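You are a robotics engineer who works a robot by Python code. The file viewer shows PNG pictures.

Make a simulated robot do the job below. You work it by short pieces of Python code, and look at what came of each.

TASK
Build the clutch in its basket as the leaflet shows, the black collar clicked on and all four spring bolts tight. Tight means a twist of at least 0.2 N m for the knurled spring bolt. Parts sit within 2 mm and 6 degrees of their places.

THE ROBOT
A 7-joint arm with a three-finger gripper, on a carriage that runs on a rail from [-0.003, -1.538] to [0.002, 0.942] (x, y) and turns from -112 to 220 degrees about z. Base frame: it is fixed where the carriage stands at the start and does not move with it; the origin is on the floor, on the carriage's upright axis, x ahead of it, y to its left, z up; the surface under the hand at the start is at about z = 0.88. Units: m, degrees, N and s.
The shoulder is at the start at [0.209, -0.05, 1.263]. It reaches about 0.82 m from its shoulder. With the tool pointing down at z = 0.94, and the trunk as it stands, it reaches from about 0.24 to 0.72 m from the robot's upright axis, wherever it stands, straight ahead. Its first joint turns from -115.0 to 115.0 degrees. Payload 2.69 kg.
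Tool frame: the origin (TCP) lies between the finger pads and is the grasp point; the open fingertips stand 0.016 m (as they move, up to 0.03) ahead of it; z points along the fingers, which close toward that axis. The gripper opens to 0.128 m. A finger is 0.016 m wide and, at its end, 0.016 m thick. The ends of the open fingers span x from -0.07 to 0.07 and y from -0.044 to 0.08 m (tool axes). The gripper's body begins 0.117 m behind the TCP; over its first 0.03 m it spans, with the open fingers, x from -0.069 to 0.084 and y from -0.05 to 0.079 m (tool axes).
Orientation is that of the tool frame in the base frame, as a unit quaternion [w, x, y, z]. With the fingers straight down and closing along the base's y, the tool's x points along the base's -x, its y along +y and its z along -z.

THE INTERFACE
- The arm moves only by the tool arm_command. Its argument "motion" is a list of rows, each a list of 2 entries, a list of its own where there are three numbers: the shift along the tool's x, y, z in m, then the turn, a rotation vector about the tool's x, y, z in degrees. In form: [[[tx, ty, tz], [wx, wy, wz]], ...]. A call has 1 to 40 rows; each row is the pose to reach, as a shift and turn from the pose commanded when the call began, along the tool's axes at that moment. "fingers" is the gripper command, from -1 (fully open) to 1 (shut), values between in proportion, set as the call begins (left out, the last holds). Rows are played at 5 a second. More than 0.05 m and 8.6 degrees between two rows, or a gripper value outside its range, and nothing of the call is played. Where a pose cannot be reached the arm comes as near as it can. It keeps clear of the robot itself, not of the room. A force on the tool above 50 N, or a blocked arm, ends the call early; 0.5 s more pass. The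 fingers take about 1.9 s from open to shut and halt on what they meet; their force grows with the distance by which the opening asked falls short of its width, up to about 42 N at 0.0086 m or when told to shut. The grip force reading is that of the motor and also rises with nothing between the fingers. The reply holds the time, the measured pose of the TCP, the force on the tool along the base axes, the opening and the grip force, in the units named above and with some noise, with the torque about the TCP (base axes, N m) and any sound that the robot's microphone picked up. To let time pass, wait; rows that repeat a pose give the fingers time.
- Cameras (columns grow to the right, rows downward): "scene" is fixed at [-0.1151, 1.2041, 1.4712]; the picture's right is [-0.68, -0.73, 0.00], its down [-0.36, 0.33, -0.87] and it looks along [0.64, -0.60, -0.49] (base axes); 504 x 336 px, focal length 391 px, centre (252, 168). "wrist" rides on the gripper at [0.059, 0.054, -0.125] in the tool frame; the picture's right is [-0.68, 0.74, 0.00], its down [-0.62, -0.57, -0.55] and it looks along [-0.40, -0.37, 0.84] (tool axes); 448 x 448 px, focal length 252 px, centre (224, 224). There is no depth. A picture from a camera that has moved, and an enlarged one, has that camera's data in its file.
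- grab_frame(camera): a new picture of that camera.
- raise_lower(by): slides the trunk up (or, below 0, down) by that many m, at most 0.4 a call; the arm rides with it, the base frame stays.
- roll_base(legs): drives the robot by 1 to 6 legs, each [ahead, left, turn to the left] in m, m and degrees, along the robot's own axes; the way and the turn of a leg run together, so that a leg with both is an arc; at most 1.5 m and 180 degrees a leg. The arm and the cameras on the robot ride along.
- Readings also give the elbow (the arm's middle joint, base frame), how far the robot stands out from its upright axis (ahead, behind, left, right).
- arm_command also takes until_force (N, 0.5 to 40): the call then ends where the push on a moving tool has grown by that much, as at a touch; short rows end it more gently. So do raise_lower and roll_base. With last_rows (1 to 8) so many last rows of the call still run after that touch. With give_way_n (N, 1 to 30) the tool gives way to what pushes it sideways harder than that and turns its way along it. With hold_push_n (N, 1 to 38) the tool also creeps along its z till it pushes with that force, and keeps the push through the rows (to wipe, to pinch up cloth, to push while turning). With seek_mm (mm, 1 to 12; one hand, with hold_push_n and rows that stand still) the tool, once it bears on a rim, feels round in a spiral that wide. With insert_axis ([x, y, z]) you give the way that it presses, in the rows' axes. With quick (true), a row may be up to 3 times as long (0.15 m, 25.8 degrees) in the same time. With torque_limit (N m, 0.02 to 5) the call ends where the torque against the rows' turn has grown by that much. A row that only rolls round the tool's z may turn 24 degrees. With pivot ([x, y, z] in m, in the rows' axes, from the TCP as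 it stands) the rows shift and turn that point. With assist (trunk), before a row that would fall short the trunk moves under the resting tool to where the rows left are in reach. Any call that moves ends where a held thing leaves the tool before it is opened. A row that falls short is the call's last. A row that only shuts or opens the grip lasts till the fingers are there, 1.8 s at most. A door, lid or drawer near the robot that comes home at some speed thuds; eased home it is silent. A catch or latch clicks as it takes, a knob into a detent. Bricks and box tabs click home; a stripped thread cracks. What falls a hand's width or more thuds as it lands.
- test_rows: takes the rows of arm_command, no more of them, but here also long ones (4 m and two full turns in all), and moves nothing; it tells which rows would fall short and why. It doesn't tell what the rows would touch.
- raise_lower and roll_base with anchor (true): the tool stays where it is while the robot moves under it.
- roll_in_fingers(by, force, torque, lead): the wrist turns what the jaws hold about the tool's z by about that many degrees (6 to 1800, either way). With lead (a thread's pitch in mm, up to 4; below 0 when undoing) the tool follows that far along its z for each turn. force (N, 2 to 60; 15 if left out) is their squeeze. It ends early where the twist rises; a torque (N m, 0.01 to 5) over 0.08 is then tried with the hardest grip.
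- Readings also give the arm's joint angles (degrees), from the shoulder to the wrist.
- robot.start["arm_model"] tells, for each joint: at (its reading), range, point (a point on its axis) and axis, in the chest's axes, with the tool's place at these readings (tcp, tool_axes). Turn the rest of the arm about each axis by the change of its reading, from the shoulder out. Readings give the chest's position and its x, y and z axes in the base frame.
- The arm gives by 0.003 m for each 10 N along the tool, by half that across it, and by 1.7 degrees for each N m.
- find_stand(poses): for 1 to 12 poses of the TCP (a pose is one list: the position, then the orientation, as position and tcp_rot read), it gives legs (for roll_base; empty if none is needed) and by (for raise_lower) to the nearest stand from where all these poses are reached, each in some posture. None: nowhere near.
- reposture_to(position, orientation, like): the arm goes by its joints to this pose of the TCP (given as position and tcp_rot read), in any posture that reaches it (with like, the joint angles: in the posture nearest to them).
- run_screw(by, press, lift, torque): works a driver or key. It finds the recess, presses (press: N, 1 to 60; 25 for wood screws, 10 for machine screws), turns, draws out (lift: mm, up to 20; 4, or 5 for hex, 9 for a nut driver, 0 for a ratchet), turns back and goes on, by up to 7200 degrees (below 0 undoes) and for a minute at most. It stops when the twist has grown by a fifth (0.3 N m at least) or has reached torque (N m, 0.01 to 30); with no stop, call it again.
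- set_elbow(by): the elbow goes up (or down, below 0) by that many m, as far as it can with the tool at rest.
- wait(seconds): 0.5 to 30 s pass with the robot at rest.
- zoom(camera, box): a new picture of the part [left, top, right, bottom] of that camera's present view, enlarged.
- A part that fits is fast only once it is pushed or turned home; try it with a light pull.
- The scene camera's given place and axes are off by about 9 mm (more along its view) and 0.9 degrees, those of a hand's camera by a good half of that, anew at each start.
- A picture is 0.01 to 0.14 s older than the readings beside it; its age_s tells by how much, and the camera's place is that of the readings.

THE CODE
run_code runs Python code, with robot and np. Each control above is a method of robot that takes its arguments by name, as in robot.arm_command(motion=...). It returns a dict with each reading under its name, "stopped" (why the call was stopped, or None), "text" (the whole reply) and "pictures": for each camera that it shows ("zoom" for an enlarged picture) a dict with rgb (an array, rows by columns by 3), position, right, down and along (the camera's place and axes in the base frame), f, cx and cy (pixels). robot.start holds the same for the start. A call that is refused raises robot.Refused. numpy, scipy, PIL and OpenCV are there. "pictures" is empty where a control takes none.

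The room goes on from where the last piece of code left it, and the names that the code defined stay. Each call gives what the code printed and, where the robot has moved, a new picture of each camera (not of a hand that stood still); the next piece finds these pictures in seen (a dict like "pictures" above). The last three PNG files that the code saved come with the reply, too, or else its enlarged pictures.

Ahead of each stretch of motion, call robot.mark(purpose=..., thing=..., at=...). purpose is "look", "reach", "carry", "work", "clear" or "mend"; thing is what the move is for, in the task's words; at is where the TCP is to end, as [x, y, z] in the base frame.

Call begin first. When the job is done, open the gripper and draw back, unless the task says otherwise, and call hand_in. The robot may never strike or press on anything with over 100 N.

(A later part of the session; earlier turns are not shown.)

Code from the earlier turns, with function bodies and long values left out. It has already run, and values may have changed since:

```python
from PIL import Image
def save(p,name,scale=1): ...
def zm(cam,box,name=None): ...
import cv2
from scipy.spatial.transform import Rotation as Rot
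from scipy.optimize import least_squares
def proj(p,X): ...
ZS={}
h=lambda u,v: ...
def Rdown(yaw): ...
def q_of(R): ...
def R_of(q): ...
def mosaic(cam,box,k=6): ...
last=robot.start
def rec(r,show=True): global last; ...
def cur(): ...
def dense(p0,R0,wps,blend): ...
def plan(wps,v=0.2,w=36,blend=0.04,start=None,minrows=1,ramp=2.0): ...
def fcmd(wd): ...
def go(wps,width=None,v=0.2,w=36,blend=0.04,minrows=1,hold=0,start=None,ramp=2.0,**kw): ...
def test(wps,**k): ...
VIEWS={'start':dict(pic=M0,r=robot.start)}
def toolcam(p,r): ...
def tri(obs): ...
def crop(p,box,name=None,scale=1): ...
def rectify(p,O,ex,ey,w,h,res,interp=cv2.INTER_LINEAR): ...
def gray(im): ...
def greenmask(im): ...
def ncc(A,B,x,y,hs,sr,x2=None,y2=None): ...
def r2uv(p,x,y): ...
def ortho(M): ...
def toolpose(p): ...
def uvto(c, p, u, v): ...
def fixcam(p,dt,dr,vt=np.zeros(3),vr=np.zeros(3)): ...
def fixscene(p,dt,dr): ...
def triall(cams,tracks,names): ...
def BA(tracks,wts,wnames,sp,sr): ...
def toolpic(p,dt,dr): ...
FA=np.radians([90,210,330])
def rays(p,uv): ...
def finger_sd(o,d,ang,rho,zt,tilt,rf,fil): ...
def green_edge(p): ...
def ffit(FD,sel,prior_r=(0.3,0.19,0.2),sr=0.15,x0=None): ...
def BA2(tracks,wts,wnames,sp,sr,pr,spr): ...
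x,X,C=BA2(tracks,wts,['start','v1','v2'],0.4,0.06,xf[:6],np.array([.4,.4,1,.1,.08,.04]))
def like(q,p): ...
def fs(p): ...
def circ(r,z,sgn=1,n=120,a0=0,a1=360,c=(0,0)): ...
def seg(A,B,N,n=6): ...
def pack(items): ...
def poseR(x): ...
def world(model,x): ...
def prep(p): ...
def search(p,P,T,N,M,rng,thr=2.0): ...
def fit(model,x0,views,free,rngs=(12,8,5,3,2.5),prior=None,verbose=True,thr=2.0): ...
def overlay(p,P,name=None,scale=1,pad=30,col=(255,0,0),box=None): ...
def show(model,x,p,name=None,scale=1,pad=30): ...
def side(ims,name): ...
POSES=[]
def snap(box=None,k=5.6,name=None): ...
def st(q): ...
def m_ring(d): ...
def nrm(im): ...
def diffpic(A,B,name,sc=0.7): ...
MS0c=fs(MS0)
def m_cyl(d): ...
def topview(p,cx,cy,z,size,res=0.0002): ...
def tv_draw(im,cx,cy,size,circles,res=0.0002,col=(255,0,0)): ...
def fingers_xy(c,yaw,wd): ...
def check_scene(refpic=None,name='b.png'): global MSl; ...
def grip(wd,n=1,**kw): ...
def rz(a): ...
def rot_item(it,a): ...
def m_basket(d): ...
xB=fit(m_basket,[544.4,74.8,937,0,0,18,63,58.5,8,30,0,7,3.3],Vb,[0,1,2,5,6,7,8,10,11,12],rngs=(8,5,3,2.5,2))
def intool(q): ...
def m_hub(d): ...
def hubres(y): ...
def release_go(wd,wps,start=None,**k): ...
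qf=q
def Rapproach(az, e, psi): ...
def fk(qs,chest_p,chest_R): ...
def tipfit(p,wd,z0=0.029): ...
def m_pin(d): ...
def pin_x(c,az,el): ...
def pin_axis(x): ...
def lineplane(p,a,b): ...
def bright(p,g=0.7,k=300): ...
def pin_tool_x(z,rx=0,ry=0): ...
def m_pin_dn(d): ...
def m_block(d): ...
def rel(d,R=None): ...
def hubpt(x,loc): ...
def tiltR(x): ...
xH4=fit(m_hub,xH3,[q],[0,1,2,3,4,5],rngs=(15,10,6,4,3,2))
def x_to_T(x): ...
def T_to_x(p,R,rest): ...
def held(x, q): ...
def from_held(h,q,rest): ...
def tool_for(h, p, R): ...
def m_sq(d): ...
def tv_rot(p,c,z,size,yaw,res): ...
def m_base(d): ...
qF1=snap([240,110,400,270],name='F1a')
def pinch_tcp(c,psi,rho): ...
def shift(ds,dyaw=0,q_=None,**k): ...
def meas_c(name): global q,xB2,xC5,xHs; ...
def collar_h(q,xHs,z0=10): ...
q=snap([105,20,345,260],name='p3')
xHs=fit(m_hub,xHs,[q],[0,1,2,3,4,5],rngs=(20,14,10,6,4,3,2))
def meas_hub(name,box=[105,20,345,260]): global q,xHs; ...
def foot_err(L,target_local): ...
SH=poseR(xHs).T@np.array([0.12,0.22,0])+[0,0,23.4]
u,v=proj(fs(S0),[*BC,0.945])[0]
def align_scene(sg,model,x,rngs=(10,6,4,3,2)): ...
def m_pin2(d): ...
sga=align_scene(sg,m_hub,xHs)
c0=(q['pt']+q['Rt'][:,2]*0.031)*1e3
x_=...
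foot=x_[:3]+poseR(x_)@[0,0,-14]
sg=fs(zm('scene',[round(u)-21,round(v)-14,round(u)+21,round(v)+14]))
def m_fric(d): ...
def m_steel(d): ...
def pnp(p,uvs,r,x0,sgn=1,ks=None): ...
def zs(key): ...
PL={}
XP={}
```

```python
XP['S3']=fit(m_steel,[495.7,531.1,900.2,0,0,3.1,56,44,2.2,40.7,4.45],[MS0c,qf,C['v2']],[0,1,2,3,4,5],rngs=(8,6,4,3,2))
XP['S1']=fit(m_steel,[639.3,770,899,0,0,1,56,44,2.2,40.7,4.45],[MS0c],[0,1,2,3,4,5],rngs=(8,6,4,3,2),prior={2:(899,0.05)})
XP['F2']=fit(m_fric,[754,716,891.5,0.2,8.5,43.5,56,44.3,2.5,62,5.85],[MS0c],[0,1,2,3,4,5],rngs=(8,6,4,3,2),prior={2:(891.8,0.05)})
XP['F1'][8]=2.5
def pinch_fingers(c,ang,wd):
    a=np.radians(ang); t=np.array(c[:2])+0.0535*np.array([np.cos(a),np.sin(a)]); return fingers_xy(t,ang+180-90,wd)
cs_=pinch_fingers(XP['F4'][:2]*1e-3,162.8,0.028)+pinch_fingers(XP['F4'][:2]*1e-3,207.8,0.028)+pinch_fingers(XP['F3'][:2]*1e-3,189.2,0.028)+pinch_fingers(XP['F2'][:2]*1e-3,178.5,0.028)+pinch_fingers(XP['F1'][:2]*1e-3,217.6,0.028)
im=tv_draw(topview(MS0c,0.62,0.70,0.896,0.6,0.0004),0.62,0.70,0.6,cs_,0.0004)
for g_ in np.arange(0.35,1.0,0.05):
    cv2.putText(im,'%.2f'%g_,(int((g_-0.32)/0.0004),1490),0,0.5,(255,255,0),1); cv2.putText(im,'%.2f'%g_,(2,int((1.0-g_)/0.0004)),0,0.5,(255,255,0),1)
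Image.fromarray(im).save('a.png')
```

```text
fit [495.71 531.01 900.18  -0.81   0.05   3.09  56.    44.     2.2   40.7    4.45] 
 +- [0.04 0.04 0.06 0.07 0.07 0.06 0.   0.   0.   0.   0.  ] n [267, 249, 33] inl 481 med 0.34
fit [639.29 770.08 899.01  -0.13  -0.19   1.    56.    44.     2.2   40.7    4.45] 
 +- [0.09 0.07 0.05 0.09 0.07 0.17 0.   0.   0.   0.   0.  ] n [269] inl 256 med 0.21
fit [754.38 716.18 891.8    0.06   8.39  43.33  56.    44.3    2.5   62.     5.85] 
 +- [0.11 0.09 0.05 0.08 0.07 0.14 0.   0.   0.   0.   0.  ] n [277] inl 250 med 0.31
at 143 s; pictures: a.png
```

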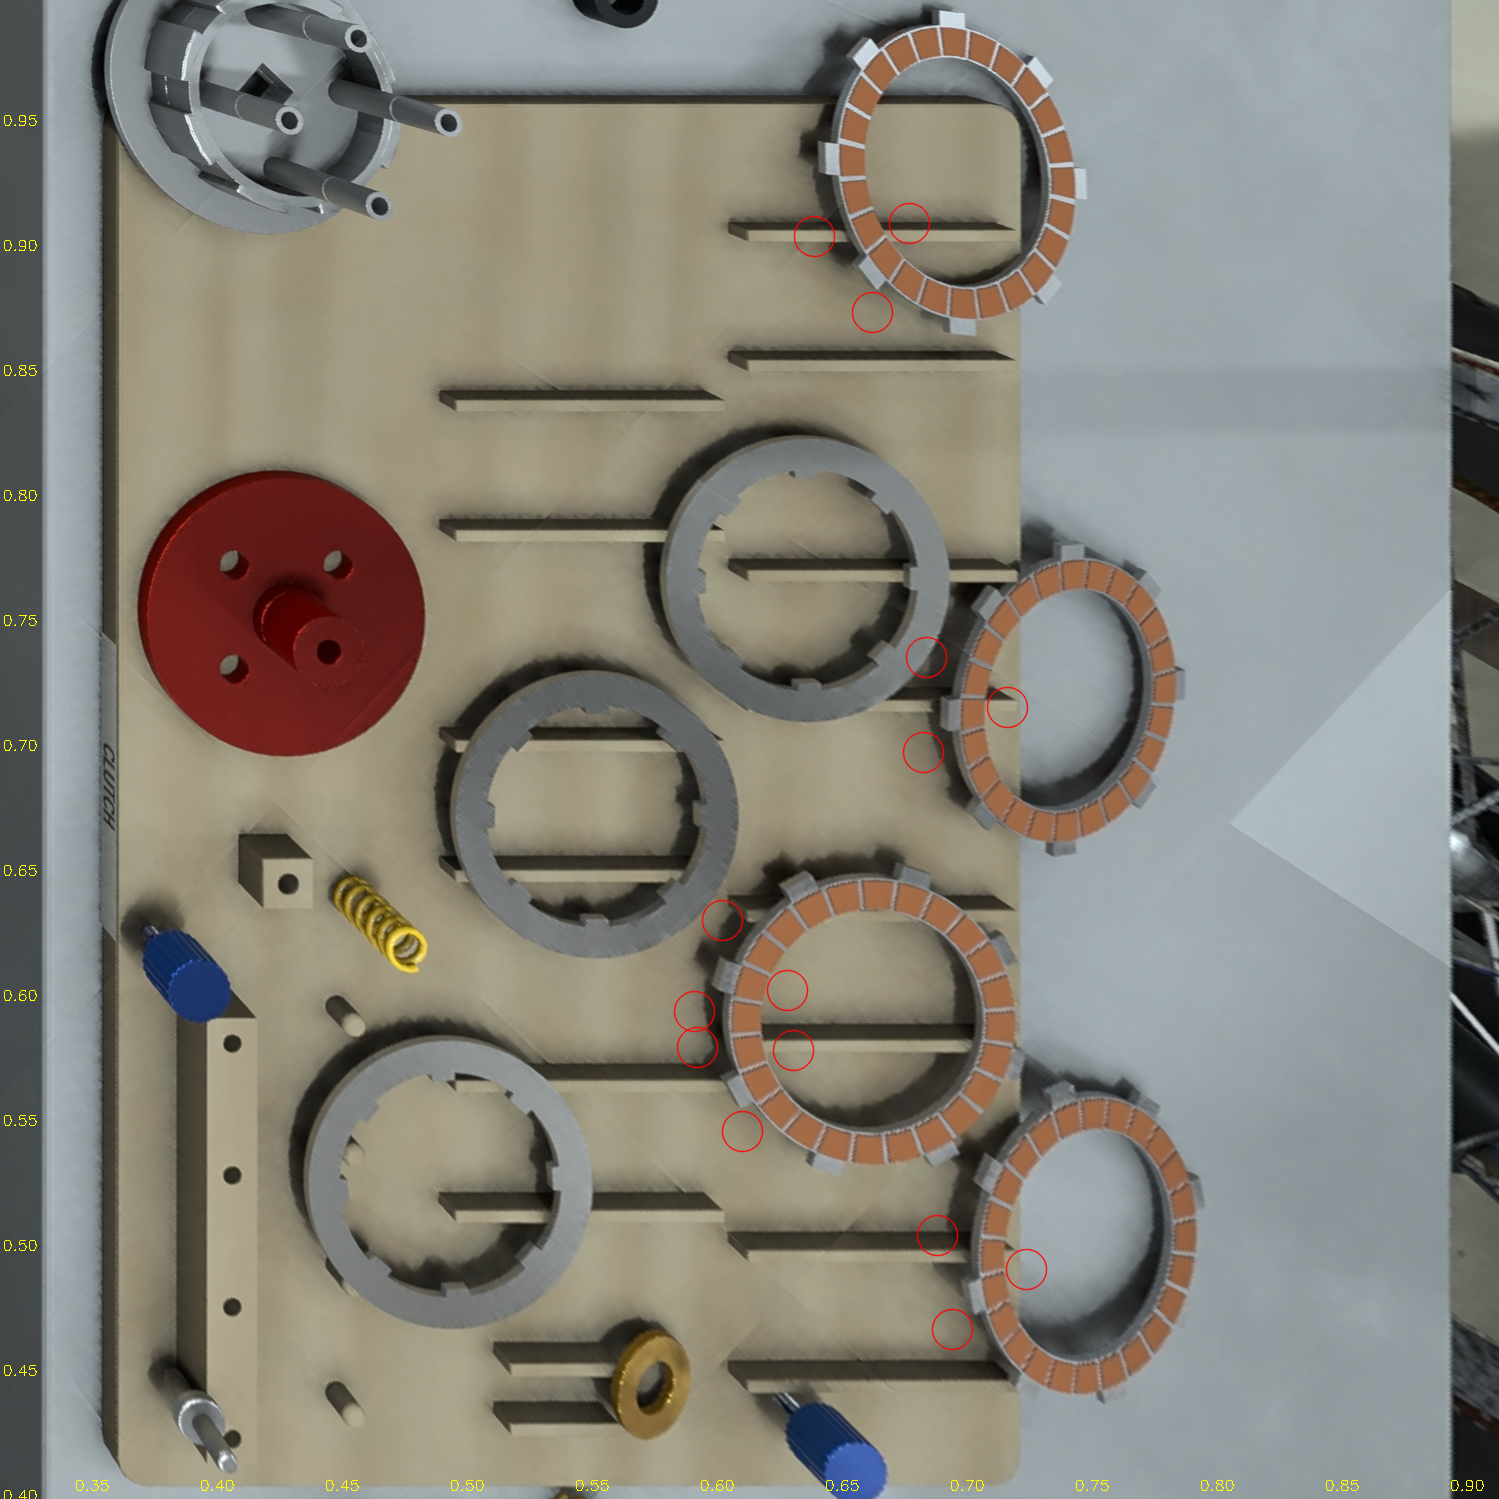

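```python
def tipz(wd): return 0.0298-(0.06-np.sqrt(0.06**2-((wd-0.047)/2)**2))
print([round(tipz(w_)*1e3,1) for w_ in (0.008,0.0176,0.039,0.052,0.112,0.1283)])
def pinch_pose(x,tab,lift=0.0,tilt=False):
    R=poseR(x); a=np.radians(tab-x[5]); P=x[:3]*1e-3+R@np.array([0.0535*np.cos(a),0.0535*np.sin(a),0])
    return P+[0,0,lift],Rdown(tab+90)
Pp,Rp=pinch_pose(XP['F4'],252.8); print(Pp)
p0,R0=st(q)
robot.mark(purpose='reach',thing='friction plate 1',at=(Pp+[0,0,0.024]).tolist())
wp=[(p0+[0,0,0.065],R0),(Pp+[0,0,0.10],Rp),(Pp+[0,0,0.052],Rp)]
print(test(wp+[(Pp+[0,0,0.02],Rp)],blend=0.025))
r=release_go(0.0145,wp,start=(p0,R0),blend=0.025)
q=snap([160,20,400,260],name='F4a'); print(q['pt'],POSES[-1])
xF=fit(m_fric,XP['F4'],[q],[0,1,2,3,4,5],rngs=(20,14,10,6,4,3,2))
xF=fit(m_fric,xF,[q],[0,1,2,3,4,5,7,8,9,10],rngs=(3,2,2),prior={8:(2.6,0.2)})
show(m_fric,xF,q,'a.png',scale=1.2);
```

```text
[np.float64(26.5), np.float64(28.0), np.float64(29.7), np.float64(29.7), np.float64(20.2), np.float64(13.9)]
[0.6493 0.5433 0.8992]
every row is in reach
t 147.1 pos [0.647  0.5434 0.9519] yaw/ry/rx [-17.25  -0.11  -0.02] F [0.9, -0.6, -0.3] M [0.0, -0.02, 0.01] w 0.0141 ff 0.1 stop None
    joint angles: [-0.5, -25.5, 57.4, 67.6, -17.6, 64.4, 24.3] | joints allow a turn about the tool's z of: [150.0, -190.0] | trunk travel left (down, up): [-0.828, 0.162] | robot x, y, heading: [0.0032, 0.3544, -1.8]
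[0.6467 0.5434 0.9519] (array([ 0.0006, -0.    ,  0.0001]), array([ 0.0815, -0.0962,  0.034 ]))
fit [664.   593.75 899.85   0.28   0.41  27.95  56.    44.4    2.45  61.9    5.92] 
 +- [0.02 0.02 0.08 0.09 0.12 0.03 0.   0.   0.   0.   0.  ] n [210] inl 140 med 0.75
fit [663.92 593.79 899.78  -0.06   0.04  27.92  56.    44.24   2.45  62.09   5.94] 
 +- [0.03 0.02 0.07 0.08 0.09 0.02 0.   0.03 0.1  0.04 0.02] n [219] inl 204 med 0.4
at 147 s; pictures: scene, wrist, a.png
```

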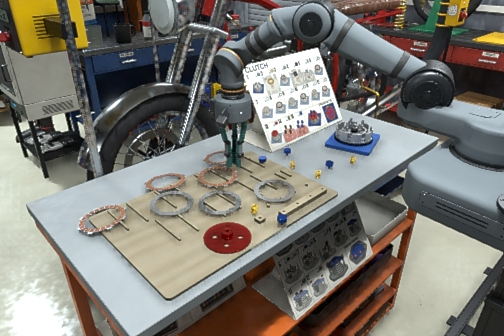

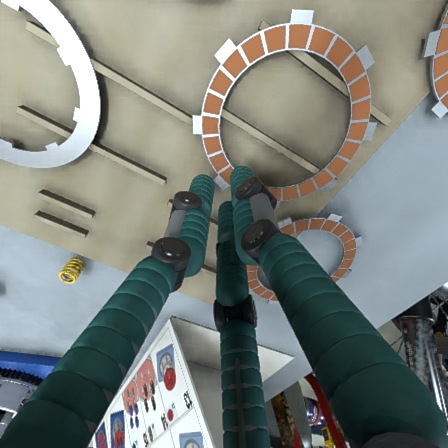

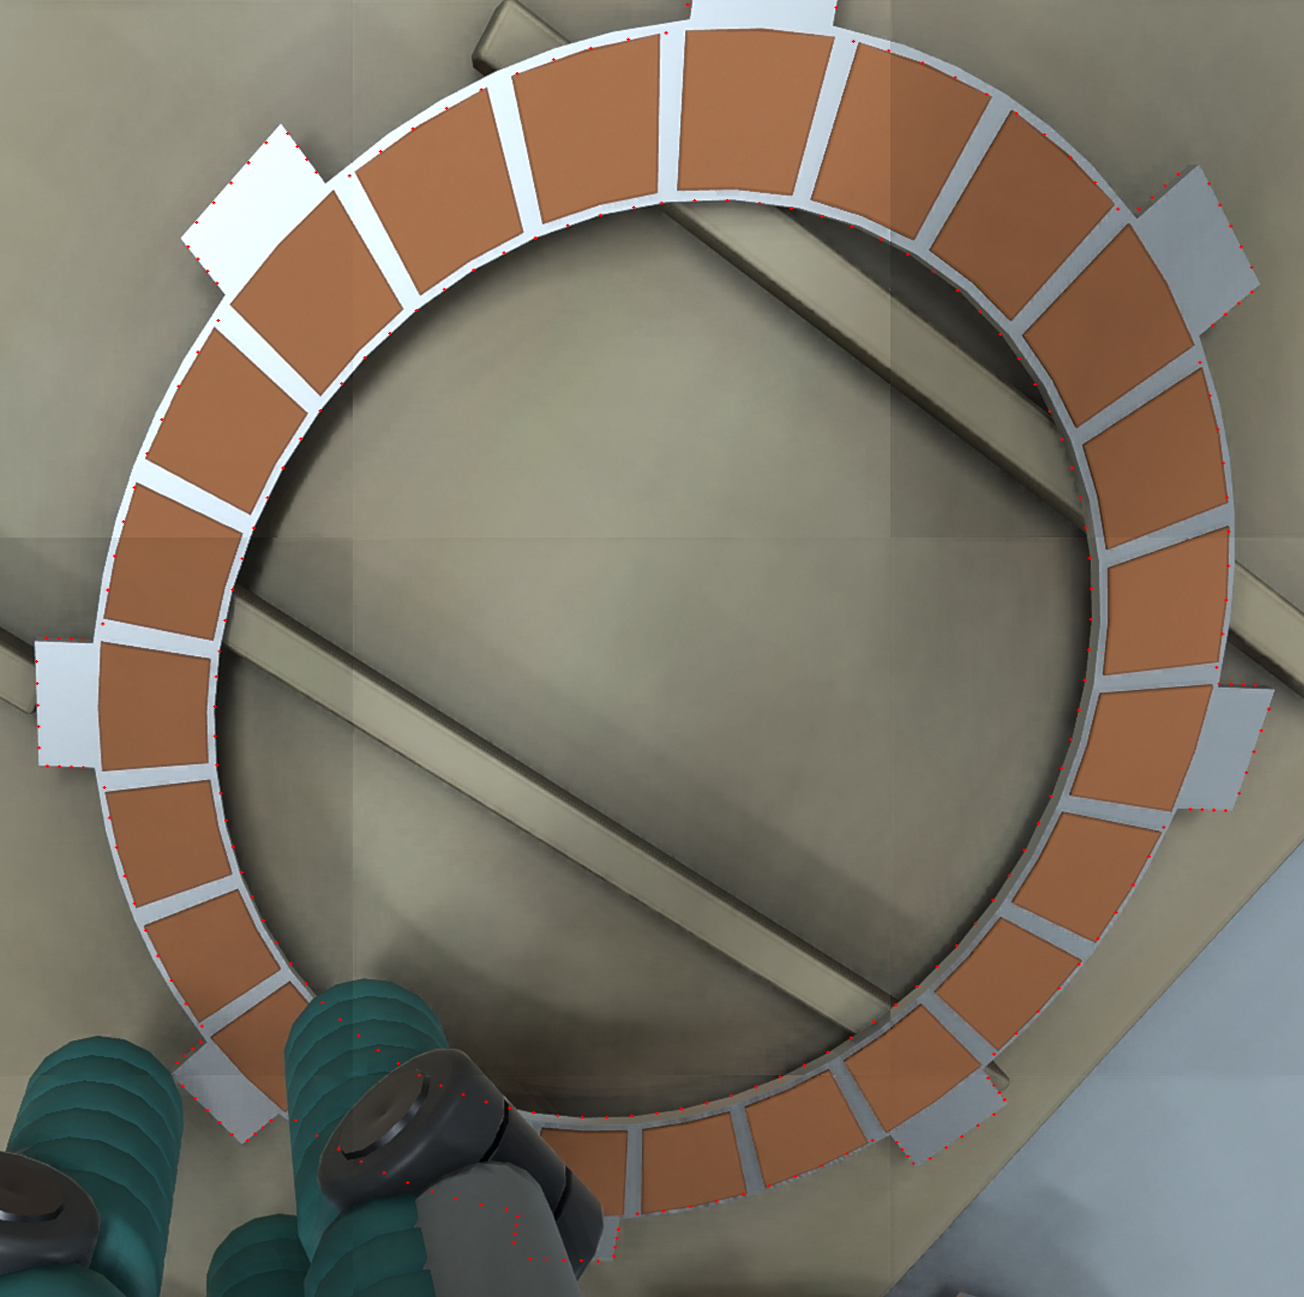

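```python
print(last['time'],last['position'],last['width'])
def m_fric(d):
    ro,ri,t,rt,hw,rpo,rpi=np.array(d[:7])*1e-3; ha=d[7]; ag=np.degrees(np.arcsin(hw/ro))
    it=[circ(ri,0,-1,72)+(-1,),circ(ri,-t,-1,72)+(1,)]
    one=[circ(ro,0,1,7,ag+2,45-ag-2)+(-1,),circ(ro,-t,1,7,ag+2,45-ag-2)+(1,),seg([rt,-hw,0],[rt,hw,0],[1,0,0],5)+(-1,),seg([rt,-hw,-t],[rt,hw,-t],[1,0,0],5)+(1,)]
    for s in (1,-1): one+=[seg([ro+0.0008,s*hw,0],[rt,s*hw,0],[0,s,0],4)+(-1,),seg([ro+0.0008,s*hw,-t],[rt,s*hw,-t],[0,s,0],4)+(1,)]
    pad=[circ(rpo,0,1,3,-4,4)+(0,),circ(rpi,0,-1,3,-4,4)+(0,)]+[rot_item(seg([rpi,0,0],[rpo,0,0],[0,s,0],3)+(0,),s*ha) for s in (1,-1)]
    one+=[rot_item(o,15*k_) for k_ in range(3) for o in pad]
    P,T,N,M=pack(one); Rs=[rz(45*k_) for k_ in range(8)]; P0,T0,N0,M0_=pack(it)
    return [np.vstack([P0]+[P@R.T for R in Rs]),np.vstack([T0]+[T@R.T for R in Rs]),np.vstack([N0]+[N@R.T for R in Rs]),np.r_[M0_,np.tile(M,8)]]
x0=np.r_[xF[:6],56.5,44.2,2.8,62.1,5.95,55.85,44.8,6.55]
xF=fit(m_fric,x0,[q],[0,1,3,4,5,6,7,8,9,10,11,12,13],rngs=(3,2,2,2),prior={8:(2.8,0.3)})
xs_=fit(m_fric,xF,[q,align_scene(MS0c,m_fric,xF,(4,3,2))],[0,1,2,3,4,5,6,7,8,9,10,11,12,13],rngs=(2,2),prior={8:(2.8,0.3),2:(899.4,0.3)})
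show(m_fric,xF,q,'a.png',scale=1.1);
```

```text
147.1 [0.647, 0.5434, 0.9519] 0.0141
fit [663.86 593.8  899.78  -0.01   0.14  27.91  56.64  44.19   2.21  62.11   5.95  55.97  44.86   6.45] 
 +- [0.01 0.01 0.   0.05 0.05 0.01 0.02 0.03 0.08 0.03 0.02 0.02 0.02 0.01] n [449] inl 415 med 0.26
fit [663.86 593.8  899.77  -0.1    0.07  27.9   56.64  44.2    2.24  62.12   5.95  56.    44.86   6.45] 
 +- [0.02 0.01 0.04 0.04 0.04 0.01 0.02 0.03 0.06 0.03 0.02 0.03 0.02 0.01] n [449, 516] inl 883 med 0.3
at 147 s; pictures: a.png
```

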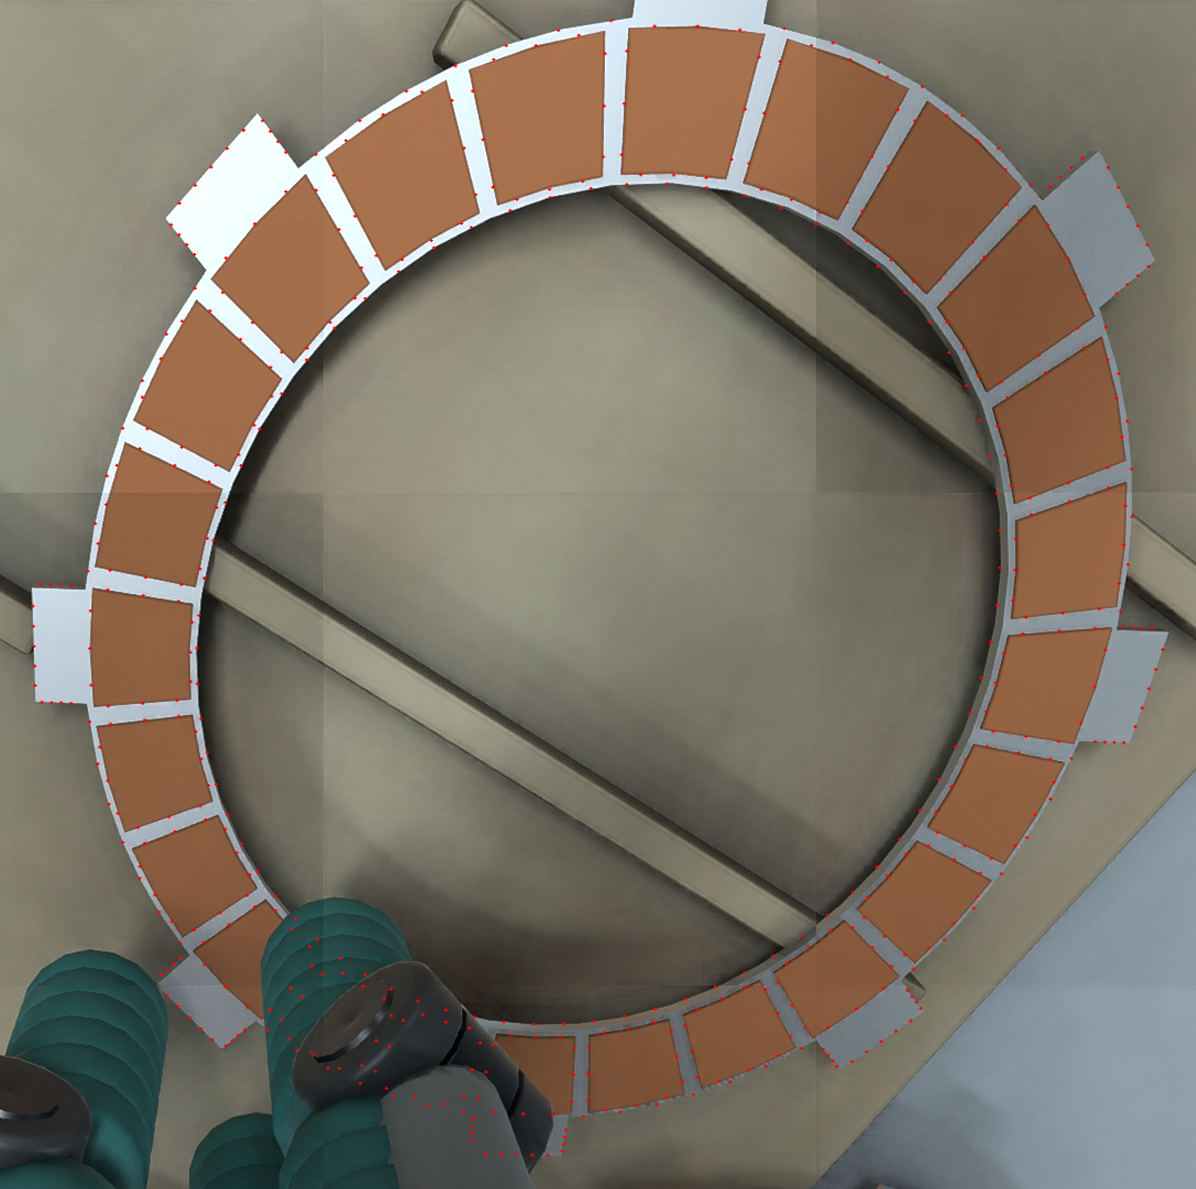

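```python
DF=xF[6:].copy()
def pinch_pose(x,tab,R0=0.054):
    tab=x[5]+45*round((tab-x[5])/45); R=poseR(x); a=np.radians(tab-x[5])
    return x[:3]*1e-3+R@np.array([R0*np.cos(a),R0*np.sin(a),0]),tab+90
Pp,psi=pinch_pose(xF,252.8); d=(Pp-q['pt'])*1e3; print(d)
yaw_now=(Rot.from_matrix(q['Rt'])*Rdown(0).inv()).as_euler('zyx',degrees=True)[0]
r=shift([(d[0]*0.6,d[1]*0.6,-8),(d[0]*0.6,d[1]*0.6,d[2]+24)],dyaw=(psi-yaw_now+180)%360-180,width=0.029,v=0.025,blend=0.004,hold=1,until_force=4)
q=snap([180,0,420,240],name='F4b'); print(q['pt'],POSES[-1])
xF=fit(m_fric,xF,[q],[0,1,2,3,4,5],rngs=(20,14,10,6,4,3,2)); h=held(xF,q); print('centre in tool',h[0]*1e3)
show(m_fric,xF,q,'a.png',scale=0.9,pad=150);
```

```text
[  1.2912  -1.2349 -52.037 ]
t 149.1 pos [0.6495 0.543  0.924 ] yaw/ry/rx [-16.8   0.   -0. ] F [0.4, -0.7, -0.1] M [0.05, 0.02, -0.02] w 0.0286 ff 0.0 stop None
    joint angles: [-0.6, -25.3, 61.1, 66.8, -16.5, 61.0, 24.6] | joints allow a turn about the tool's z of: [150.0, -190.0] | trunk travel left (down, up): [-0.828, 0.162] | robot x, y, heading: [0.0032, 0.3544, -1.8]
[0.6498 0.5439 0.9238] (array([-0.0006, -0.0017,  0.0004]), array([0.0163, 0.0084, 0.0103]))
fit [664.12 594.74 898.99   0.01   0.24  27.85  56.64  44.19   2.21  62.11   5.95  55.97  44.86   6.45] 
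 +- [0.01 0.01 0.03 0.04 0.04 0.01 0.   0.   0.   0.   0.   0.   0.   0.  ] n [449] inl 411 med 0.32
centre in tool [ 0.979  52.8414 24.8153]
at 149 s; pictures: scene, wrist, a.png
```

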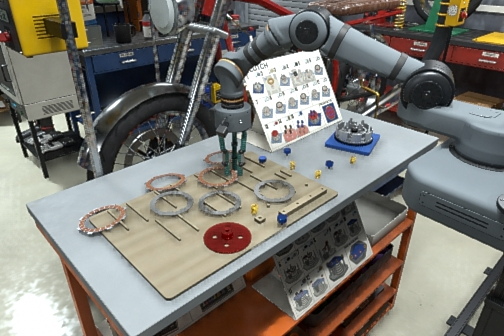

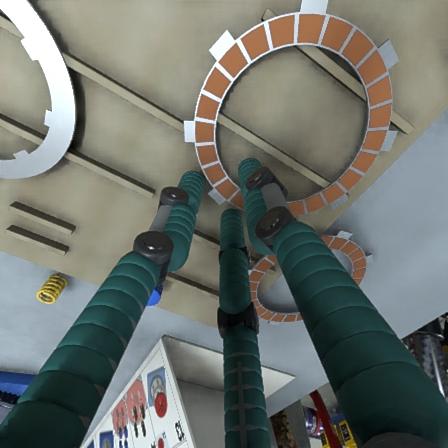

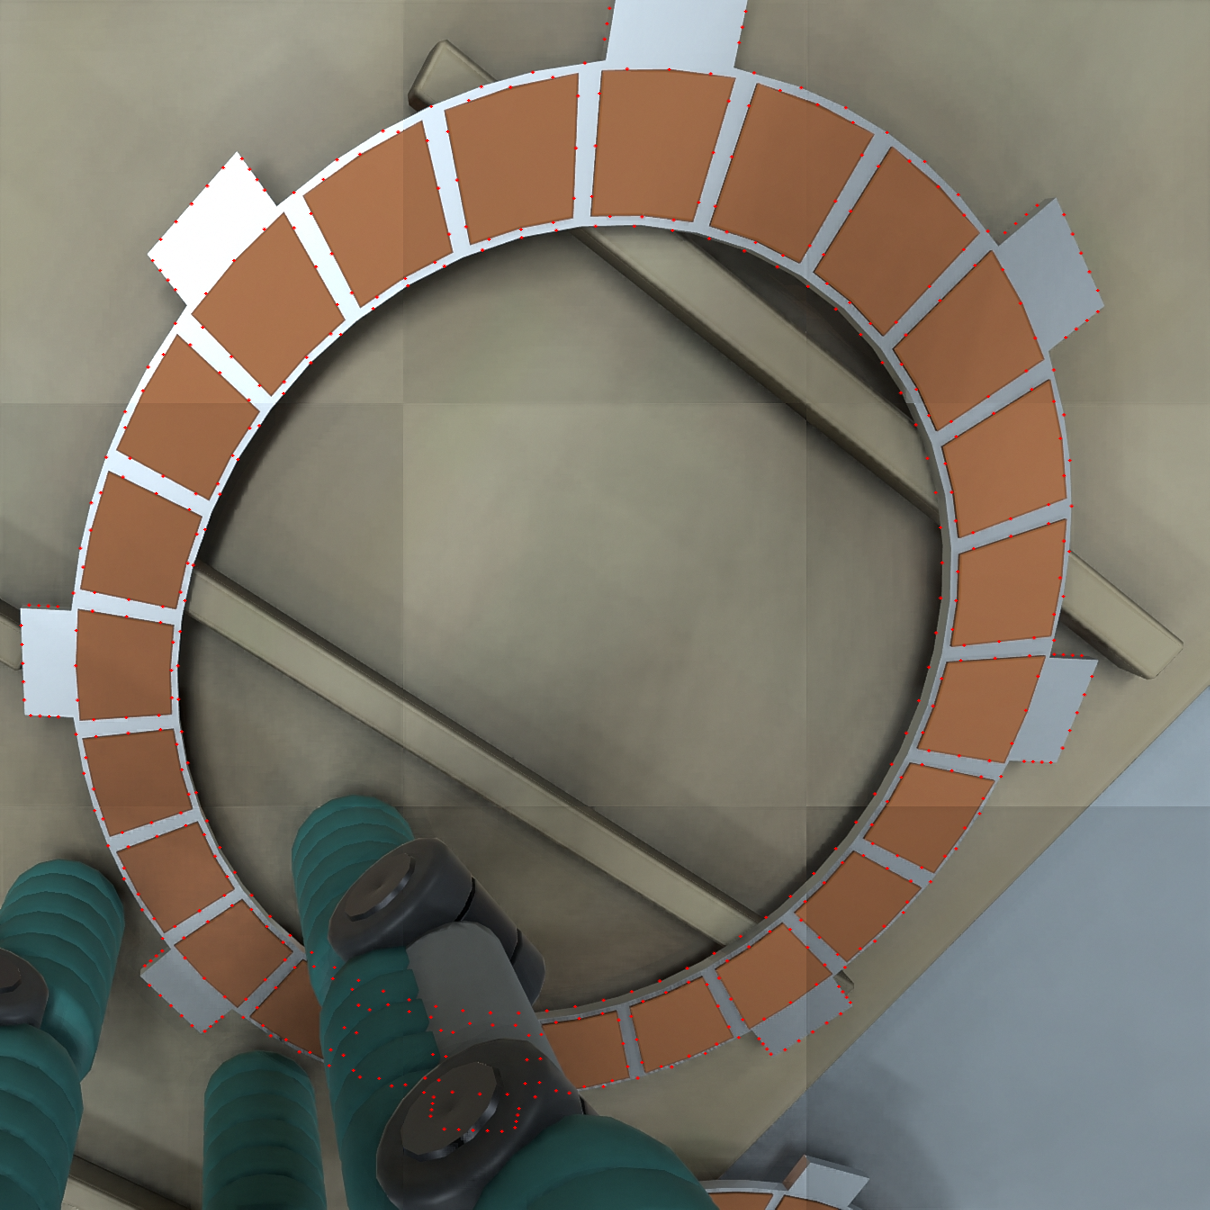

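```python
r=rec(robot.arm_command(motion=[[[0.0006,-0.0006,0.0011],[0,0,0]]]*2,fingers=fcmd(0.024)))
r=grip(0.012)
q=snap(); p0,R0=st(q)
robot.mark(purpose='carry',thing='friction plate 1',at=[0.493,0.058,0.968])
r=go([(p0+[0,0,0.035],R0)],start=(p0,R0),v=0.08)
q=snap([180,0,420,240],name='F4c'); print(q['pt'],POSES[-1])
h0=(np.array([0,0.054,0.024]),h[1])
xF=fit(m_fric,from_held(h0,q,DF),[q],[0,1,2,3,4,5],rngs=(30,20,14,10,6,4,3,2)); hF=held(xF,q); print('centre in tool',hF[0]*1e3,'normal',hF[1][:,2])
show(m_fric,xF,q,'a.png',scale=0.9,pad=150);
```

```text
t 149.7 pos [0.6494 0.5434 0.9236] yaw/ry/rx [-16.91   0.    -0.  ] F [0.1, -0.1, 0.3] M [0.01, 0.02, 0.0] w 0.0237 ff 0.0 stop None
    joint angles: [1.9, -28.5, 62.2, 65.1, -16.8, 61.6, 25.3] | joints allow a turn about the tool's z of: [150.0, -190.0] | trunk travel left (down, up): [-0.828, 0.162] | robot x, y, heading: [0.0032, 0.3543, -1.8]
t 150.7 pos [0.6495 0.5438 0.9234] yaw/ry/rx [-16.8   0.   -0. ] F [-0.5, 0.2, 1.2] M [0.01, 0.01, 0.0] w 0.019 ff 26.9 stop None
    mean force: [0.33, -0.33, 0.02] | joint angles: [1.9, -28.4, 62.2, 65.1, -16.7, 61.6, 25.2] | joints allow a turn about the tool's z of: [150.0, -190.0] | trunk travel left (down, up): [-0.828, 0.162] | robot x, y, heading: [0.0032, 0.3544, -1.8]
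t 152.0 pos [0.6503 0.5424 0.9584] yaw/ry/rx [-16.8    0.02  -0.11] F [0.0, 0.5, -0.1] M [-0.01, 0.03, 0.02] w 0.019 ff 26.2 stop None
    joint angles: [1.4, -27.9, 57.7, 65.6, -18.3, 66.6, 23.5] | joints allow a turn about the tool's z of: [150.0, -190.0] | trunk travel left (down, up): [-0.828, 0.162] | robot x, y, heading: [0.0032, 0.3544, -1.8]
[0.6499 0.5427 0.959 ] (array([ 0.0008, -0.0006, -0.0012]), array([ 0.0324,  0.0506, -0.0333]))
fit [664.93 594.34 935.77  -0.11   0.19  28.07  56.64  44.19   2.21  62.11   5.95  55.97  44.86   6.45] 
 +- [0.01 0.01 0.03 0.04 0.04 0.01 0.   0.   0.   0.   0.   0.   0.   0.  ] n [430] inl 388 med 0.34
centre in tool [ 0.5175 53.8369 23.109 ] normal [-0.0035  0.0006 -1.    ]
at 152 s; pictures: scene, wrist, a.png
```

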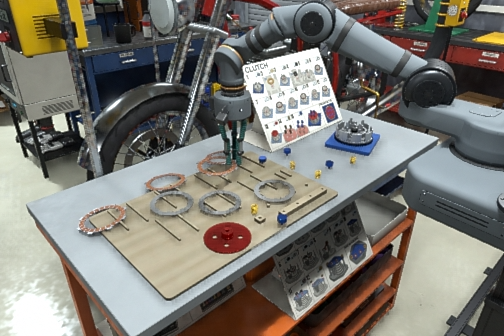

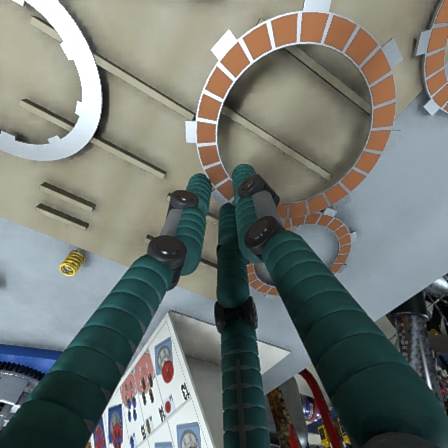

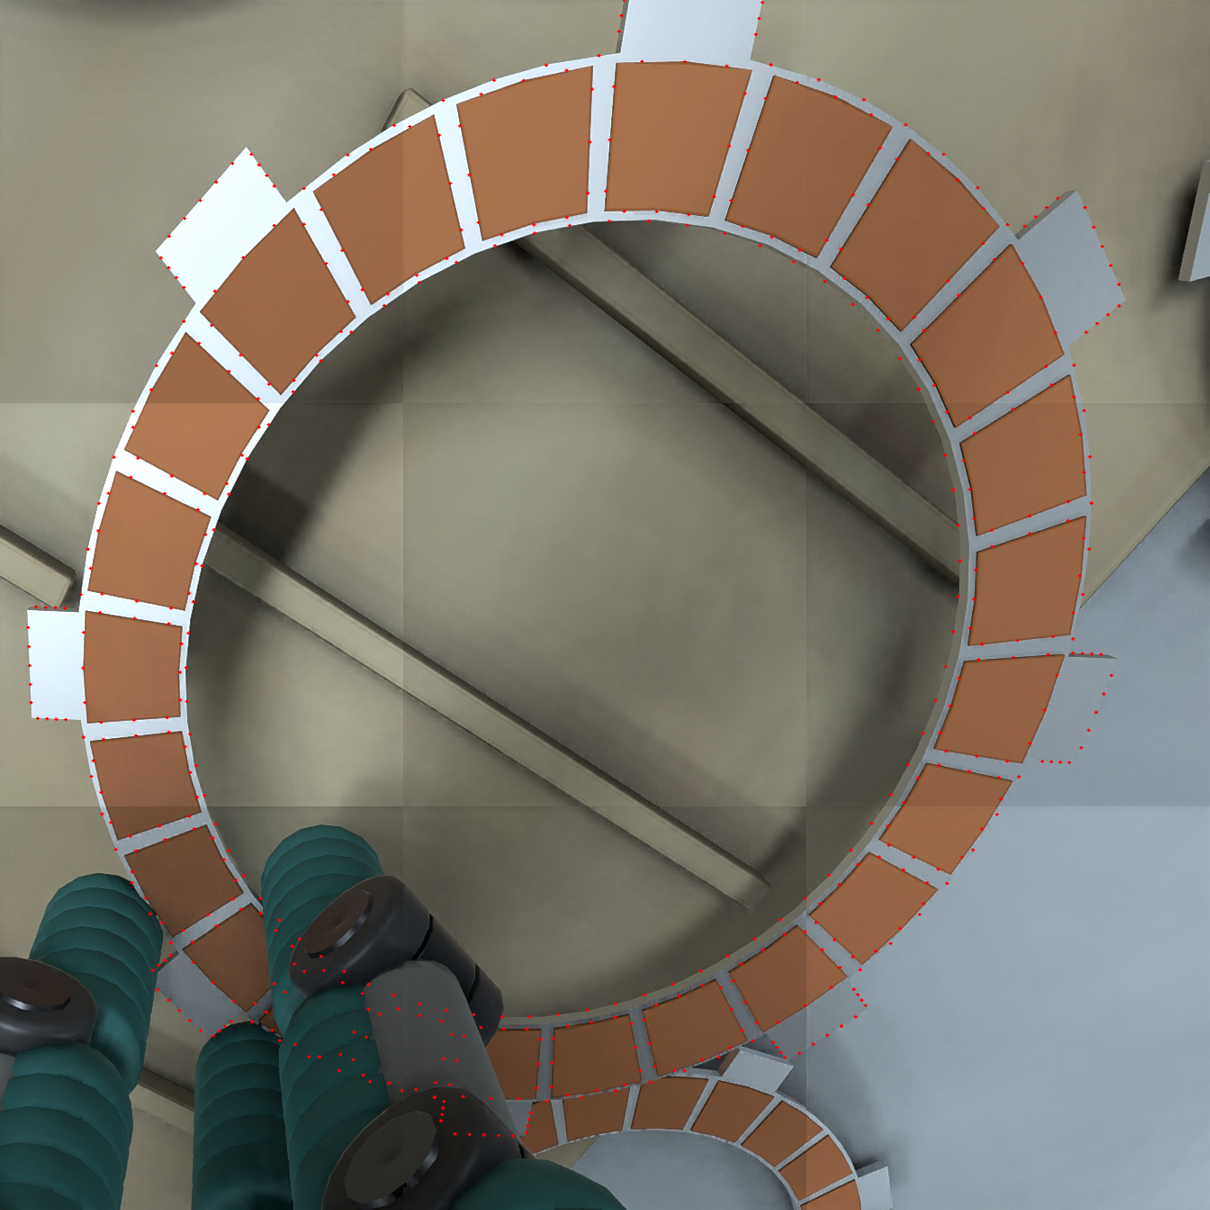

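```python
BYAW=17.85; BC=np.array([0.5443,0.0743])
def occl(q,x,r0,r1):
    c,R=x_to_T(x); n=R[:,2]; o=np.array(q['position'])
    def vis(P,uv):
        d=P-o; t=((c-o)@n)/(d@n); X=o+t[:,None]*d; rr=np.linalg.norm(X-c,axis=1)
        return ~((t<1)&(rr>r0)&(rr<r1))
    return vis
def m_asm(d):  # hub frame; hub features that stay visible plus the prong tops
    P,T,N,M=m_hub(xH4[6:]); k=P[:,2]>0.012
    B=m_basket(np.r_[d[4:7],30,0.5,7,3.66]); R=rz(d[3]); kb=np.hypot(B[0][:,0],B[0][:,1])>0.02
    return [np.vstack([P[k],B[0][kb]@R.T+np.array(d[:3])*1e-3]),np.vstack([T[k],B[1][kb]@R.T]),np.vstack([N[k],B[2][kb]@R.T]),np.r_[M[k],B[3][kb]]]
xA=fit(m_asm,np.r_[xHs[:6],-0.2,0.2,22.9,-1.05,xB[6:9]],[VIEWS['p6']],list(range(13)),rngs=(5,3,2,2))
xA2=fit(m_asm,xA,[VIEWS['p3']],list(range(13)),rngs=(14,8,5,3,2,2))
DA=(xA[6:]+xA2[6:])/2; xA=np.r_[xA2[:6],DA]
Pt,Rt=tool_for(hF,[*BC,0.953],rz(BYAW-45)); print(Pt,(Rt*Rdown(0).inv()).as_euler('zyx',degrees=True))
p0,R0=st(q)
wp=[(p0+[-0.01,-0.02,0.055],R0),(Pt+[0,0,0.045],Rt),(Pt,Rt)]
print(test(wp+[(Pt-[0,0,0.01],Rt)],blend=0.015))
r=go(wp,start=(p0,R0),blend=0.015,hold=1)
def meas_plate(name,model,D,box=[180,0,420,240],r0=0.0405,r1=0.063,pic=True):
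    global q,xA,xF,hF
    q=snap(box,name=name)
    xF=fit(model,from_held(hF,q,D),[q],[0,1,2,3,4,5],rngs=(8,5,3,2),verbose=False); hF=held(xF,q)
    q['vis']=occl(q,xF,r0,r1)
    xA=fit(m_asm,np.r_[BC*1e3,914.6,0,0,-71.1,DA],[q],[0,1,2,3,4,5],rngs=(25,18,12,8,5,3,2),verbose=False)
    P,T,N,M=world(m_asm,xA); k=q['vis'](P,None); del q['vis']
    bc=xA[:3]+poseR(xA)@DA[:3]; by=xA[5]+DA[3]
    tips=min((q['pt']+q['Rt']@np.array([(last['width']/2+0.008)*np.cos(a),(last['width']/2+0.008)*np.sin(a),tipz(last['width'])]))[2] for a in FA)*1e3
    print('plate',xF[:6].round(2),'\nhub',xA[:6].round(2),'basket',bc.round(2),round(by,2))
    print('basket-plate',(bc-xF[:3]).round(2),'dyaw',round((by-xF[5]+22.5)%45-22.5,2),'| hub-plate',(xA[:2]-xF[:2]).round(2),'dyaw',round((xA[5]-xF[5]+22.5)%45-22.5,2),'| tips over prongs',round(tips-bc[2],2))
    if pic: overlay(q,P[k],'a.png',scale=0.9,box=[0,0,q['rgb'].shape[1],q['rgb'].shape[0]])
    return bc,by
bc,by=meas_plate('F4d',m_fric,DF,r0=0.0435)
```

```text
fit [543.42  73.55 914.25  -0.13   0.09 -71.1    0.13   0.15  23.64  -1.08  63.06  58.     7.44] 
 +- [ 0.02  0.04  0.07  0.05  0.04  0.04 36.8   9.13 81.73  0.06 31.82 29.27  3.76] n [284] inl 235 med 0.34
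fit [544.1   74.87 914.51  -0.03   0.14 -71.08   0.19   0.27  24.11  -1.09  62.83  58.08   7.67] 
 +- [ 0.03  0.04  0.08  0.05  0.05  0.04 33.13  7.62 85.73  0.06 28.28 26.14  3.45] n [295] inl 241 med 0.31
[0.4932 0.0572 0.9761] [-71.9936  -0.0955  -0.1802]
every row is in reach
t 155.8 pos [0.4887 0.0575 0.9742] yaw/ry/rx [-72.27  -0.16   0.02] F [-0.1, -0.6, -1.3] M [0.02, 0.0, 0.0] w 0.019 ff 26.7 stop None
    joint angles: [46.4, -19.4, 36.8, 106.5, -10.9, 42.4, 32.6] | joints allow a turn about the tool's z of: [150.0, -210.0] | trunk travel left (down, up): [-0.828, 0.162] | robot x, y, heading: [0.0032, 0.3544, -1.8]
plate [539.93  75.12 951.71   0.14  -0.   -27.53] 
hub [543.44  74.37 914.2    0.09   0.12 -71.06] basket [543.74  74.25 938.07] -72.15
basket-plate [  3.81  -0.88 -13.64] dyaw 0.38 | hub-plate [ 3.51 -0.75] dyaw 1.46 | tips over prongs 8.46
at 156 s; pictures: scene, wrist, a.png
```

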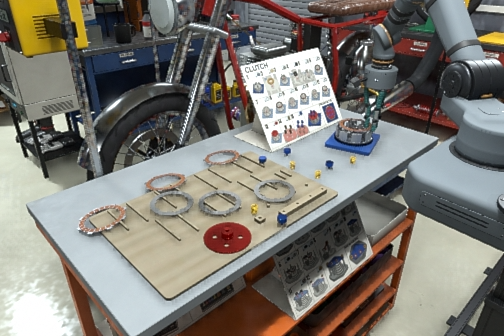

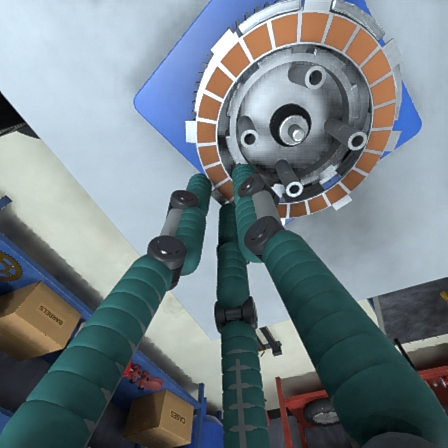

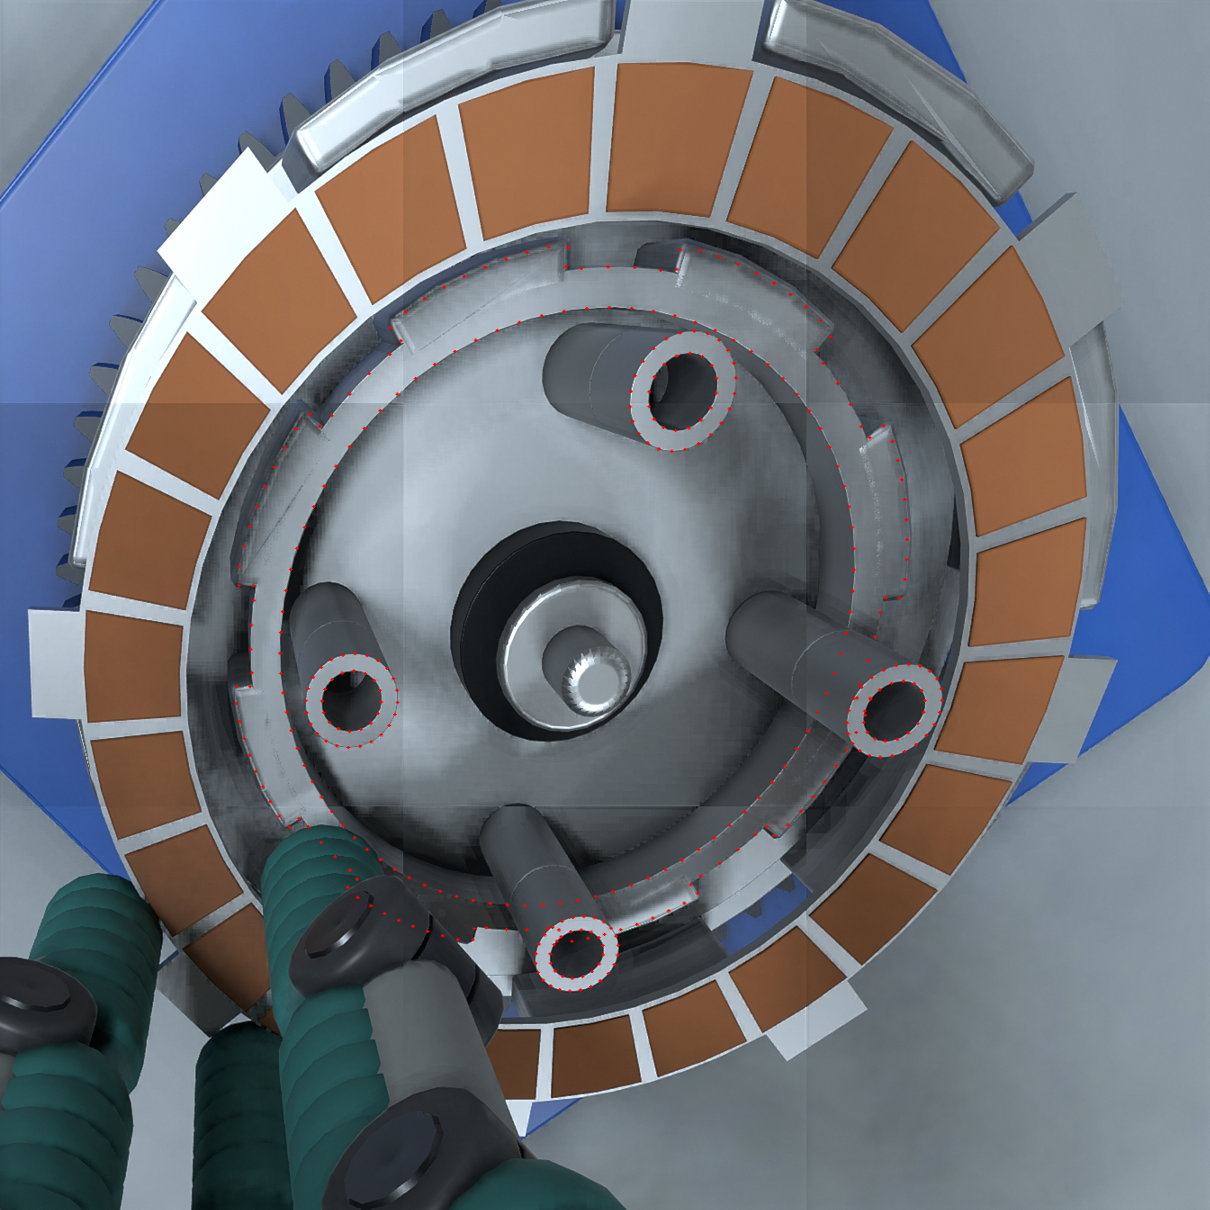

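```python
def corr(d,dyaw=0,tilt=(0,0),**k):
    p0,R0=st(q); c_=xF[:3]*1e-3; Rr=Rot.from_rotvec(np.radians([tilt[0],tilt[1],dyaw]))
    p1=c_+Rr.apply(p0-c_)+np.array(d,float)*1e-3
    k.setdefault('v',0.02); k.setdefault('hold',1)
    return go([(p1,Rr*R0)],start=(p0,R0),**k)
r=corr((2.3,-0.4,-6.3),0.4)
bc,by=meas_plate('F4e',m_fric,DF,r0=0.0435,r1=0.057)
```

```text
t 156.8 pos [0.4916 0.057  0.9684] yaw/ry/rx [-71.61   0.    -0.  ] F [-0.5, 0.3, 2.1] M [0.03, 0.06, 0.03] w 0.019 ff 26.3 stop None
    joint angles: [46.2, -19.2, 38.4, 105.3, -10.9, 42.2, 32.0] | joints allow a turn about the tool's z of: [150.0, -210.0] | trunk travel left (down, up): [-0.828, 0.162] | robot x, y, heading: [0.0032, 0.3544, -1.8]
plate [543.11  74.44 945.9    0.14   0.14 -26.95] 
hub [543.36  73.9  914.68  -0.03   0.09 -71.08] basket [543.65  73.82 938.55] -72.16
basket-plate [ 0.54 -0.61 -7.35] dyaw -0.21 | hub-plate [ 0.25 -0.54] dyaw 0.88 | tips over prongs 2.32
at 157 s; pictures: scene, wrist, a.png
```

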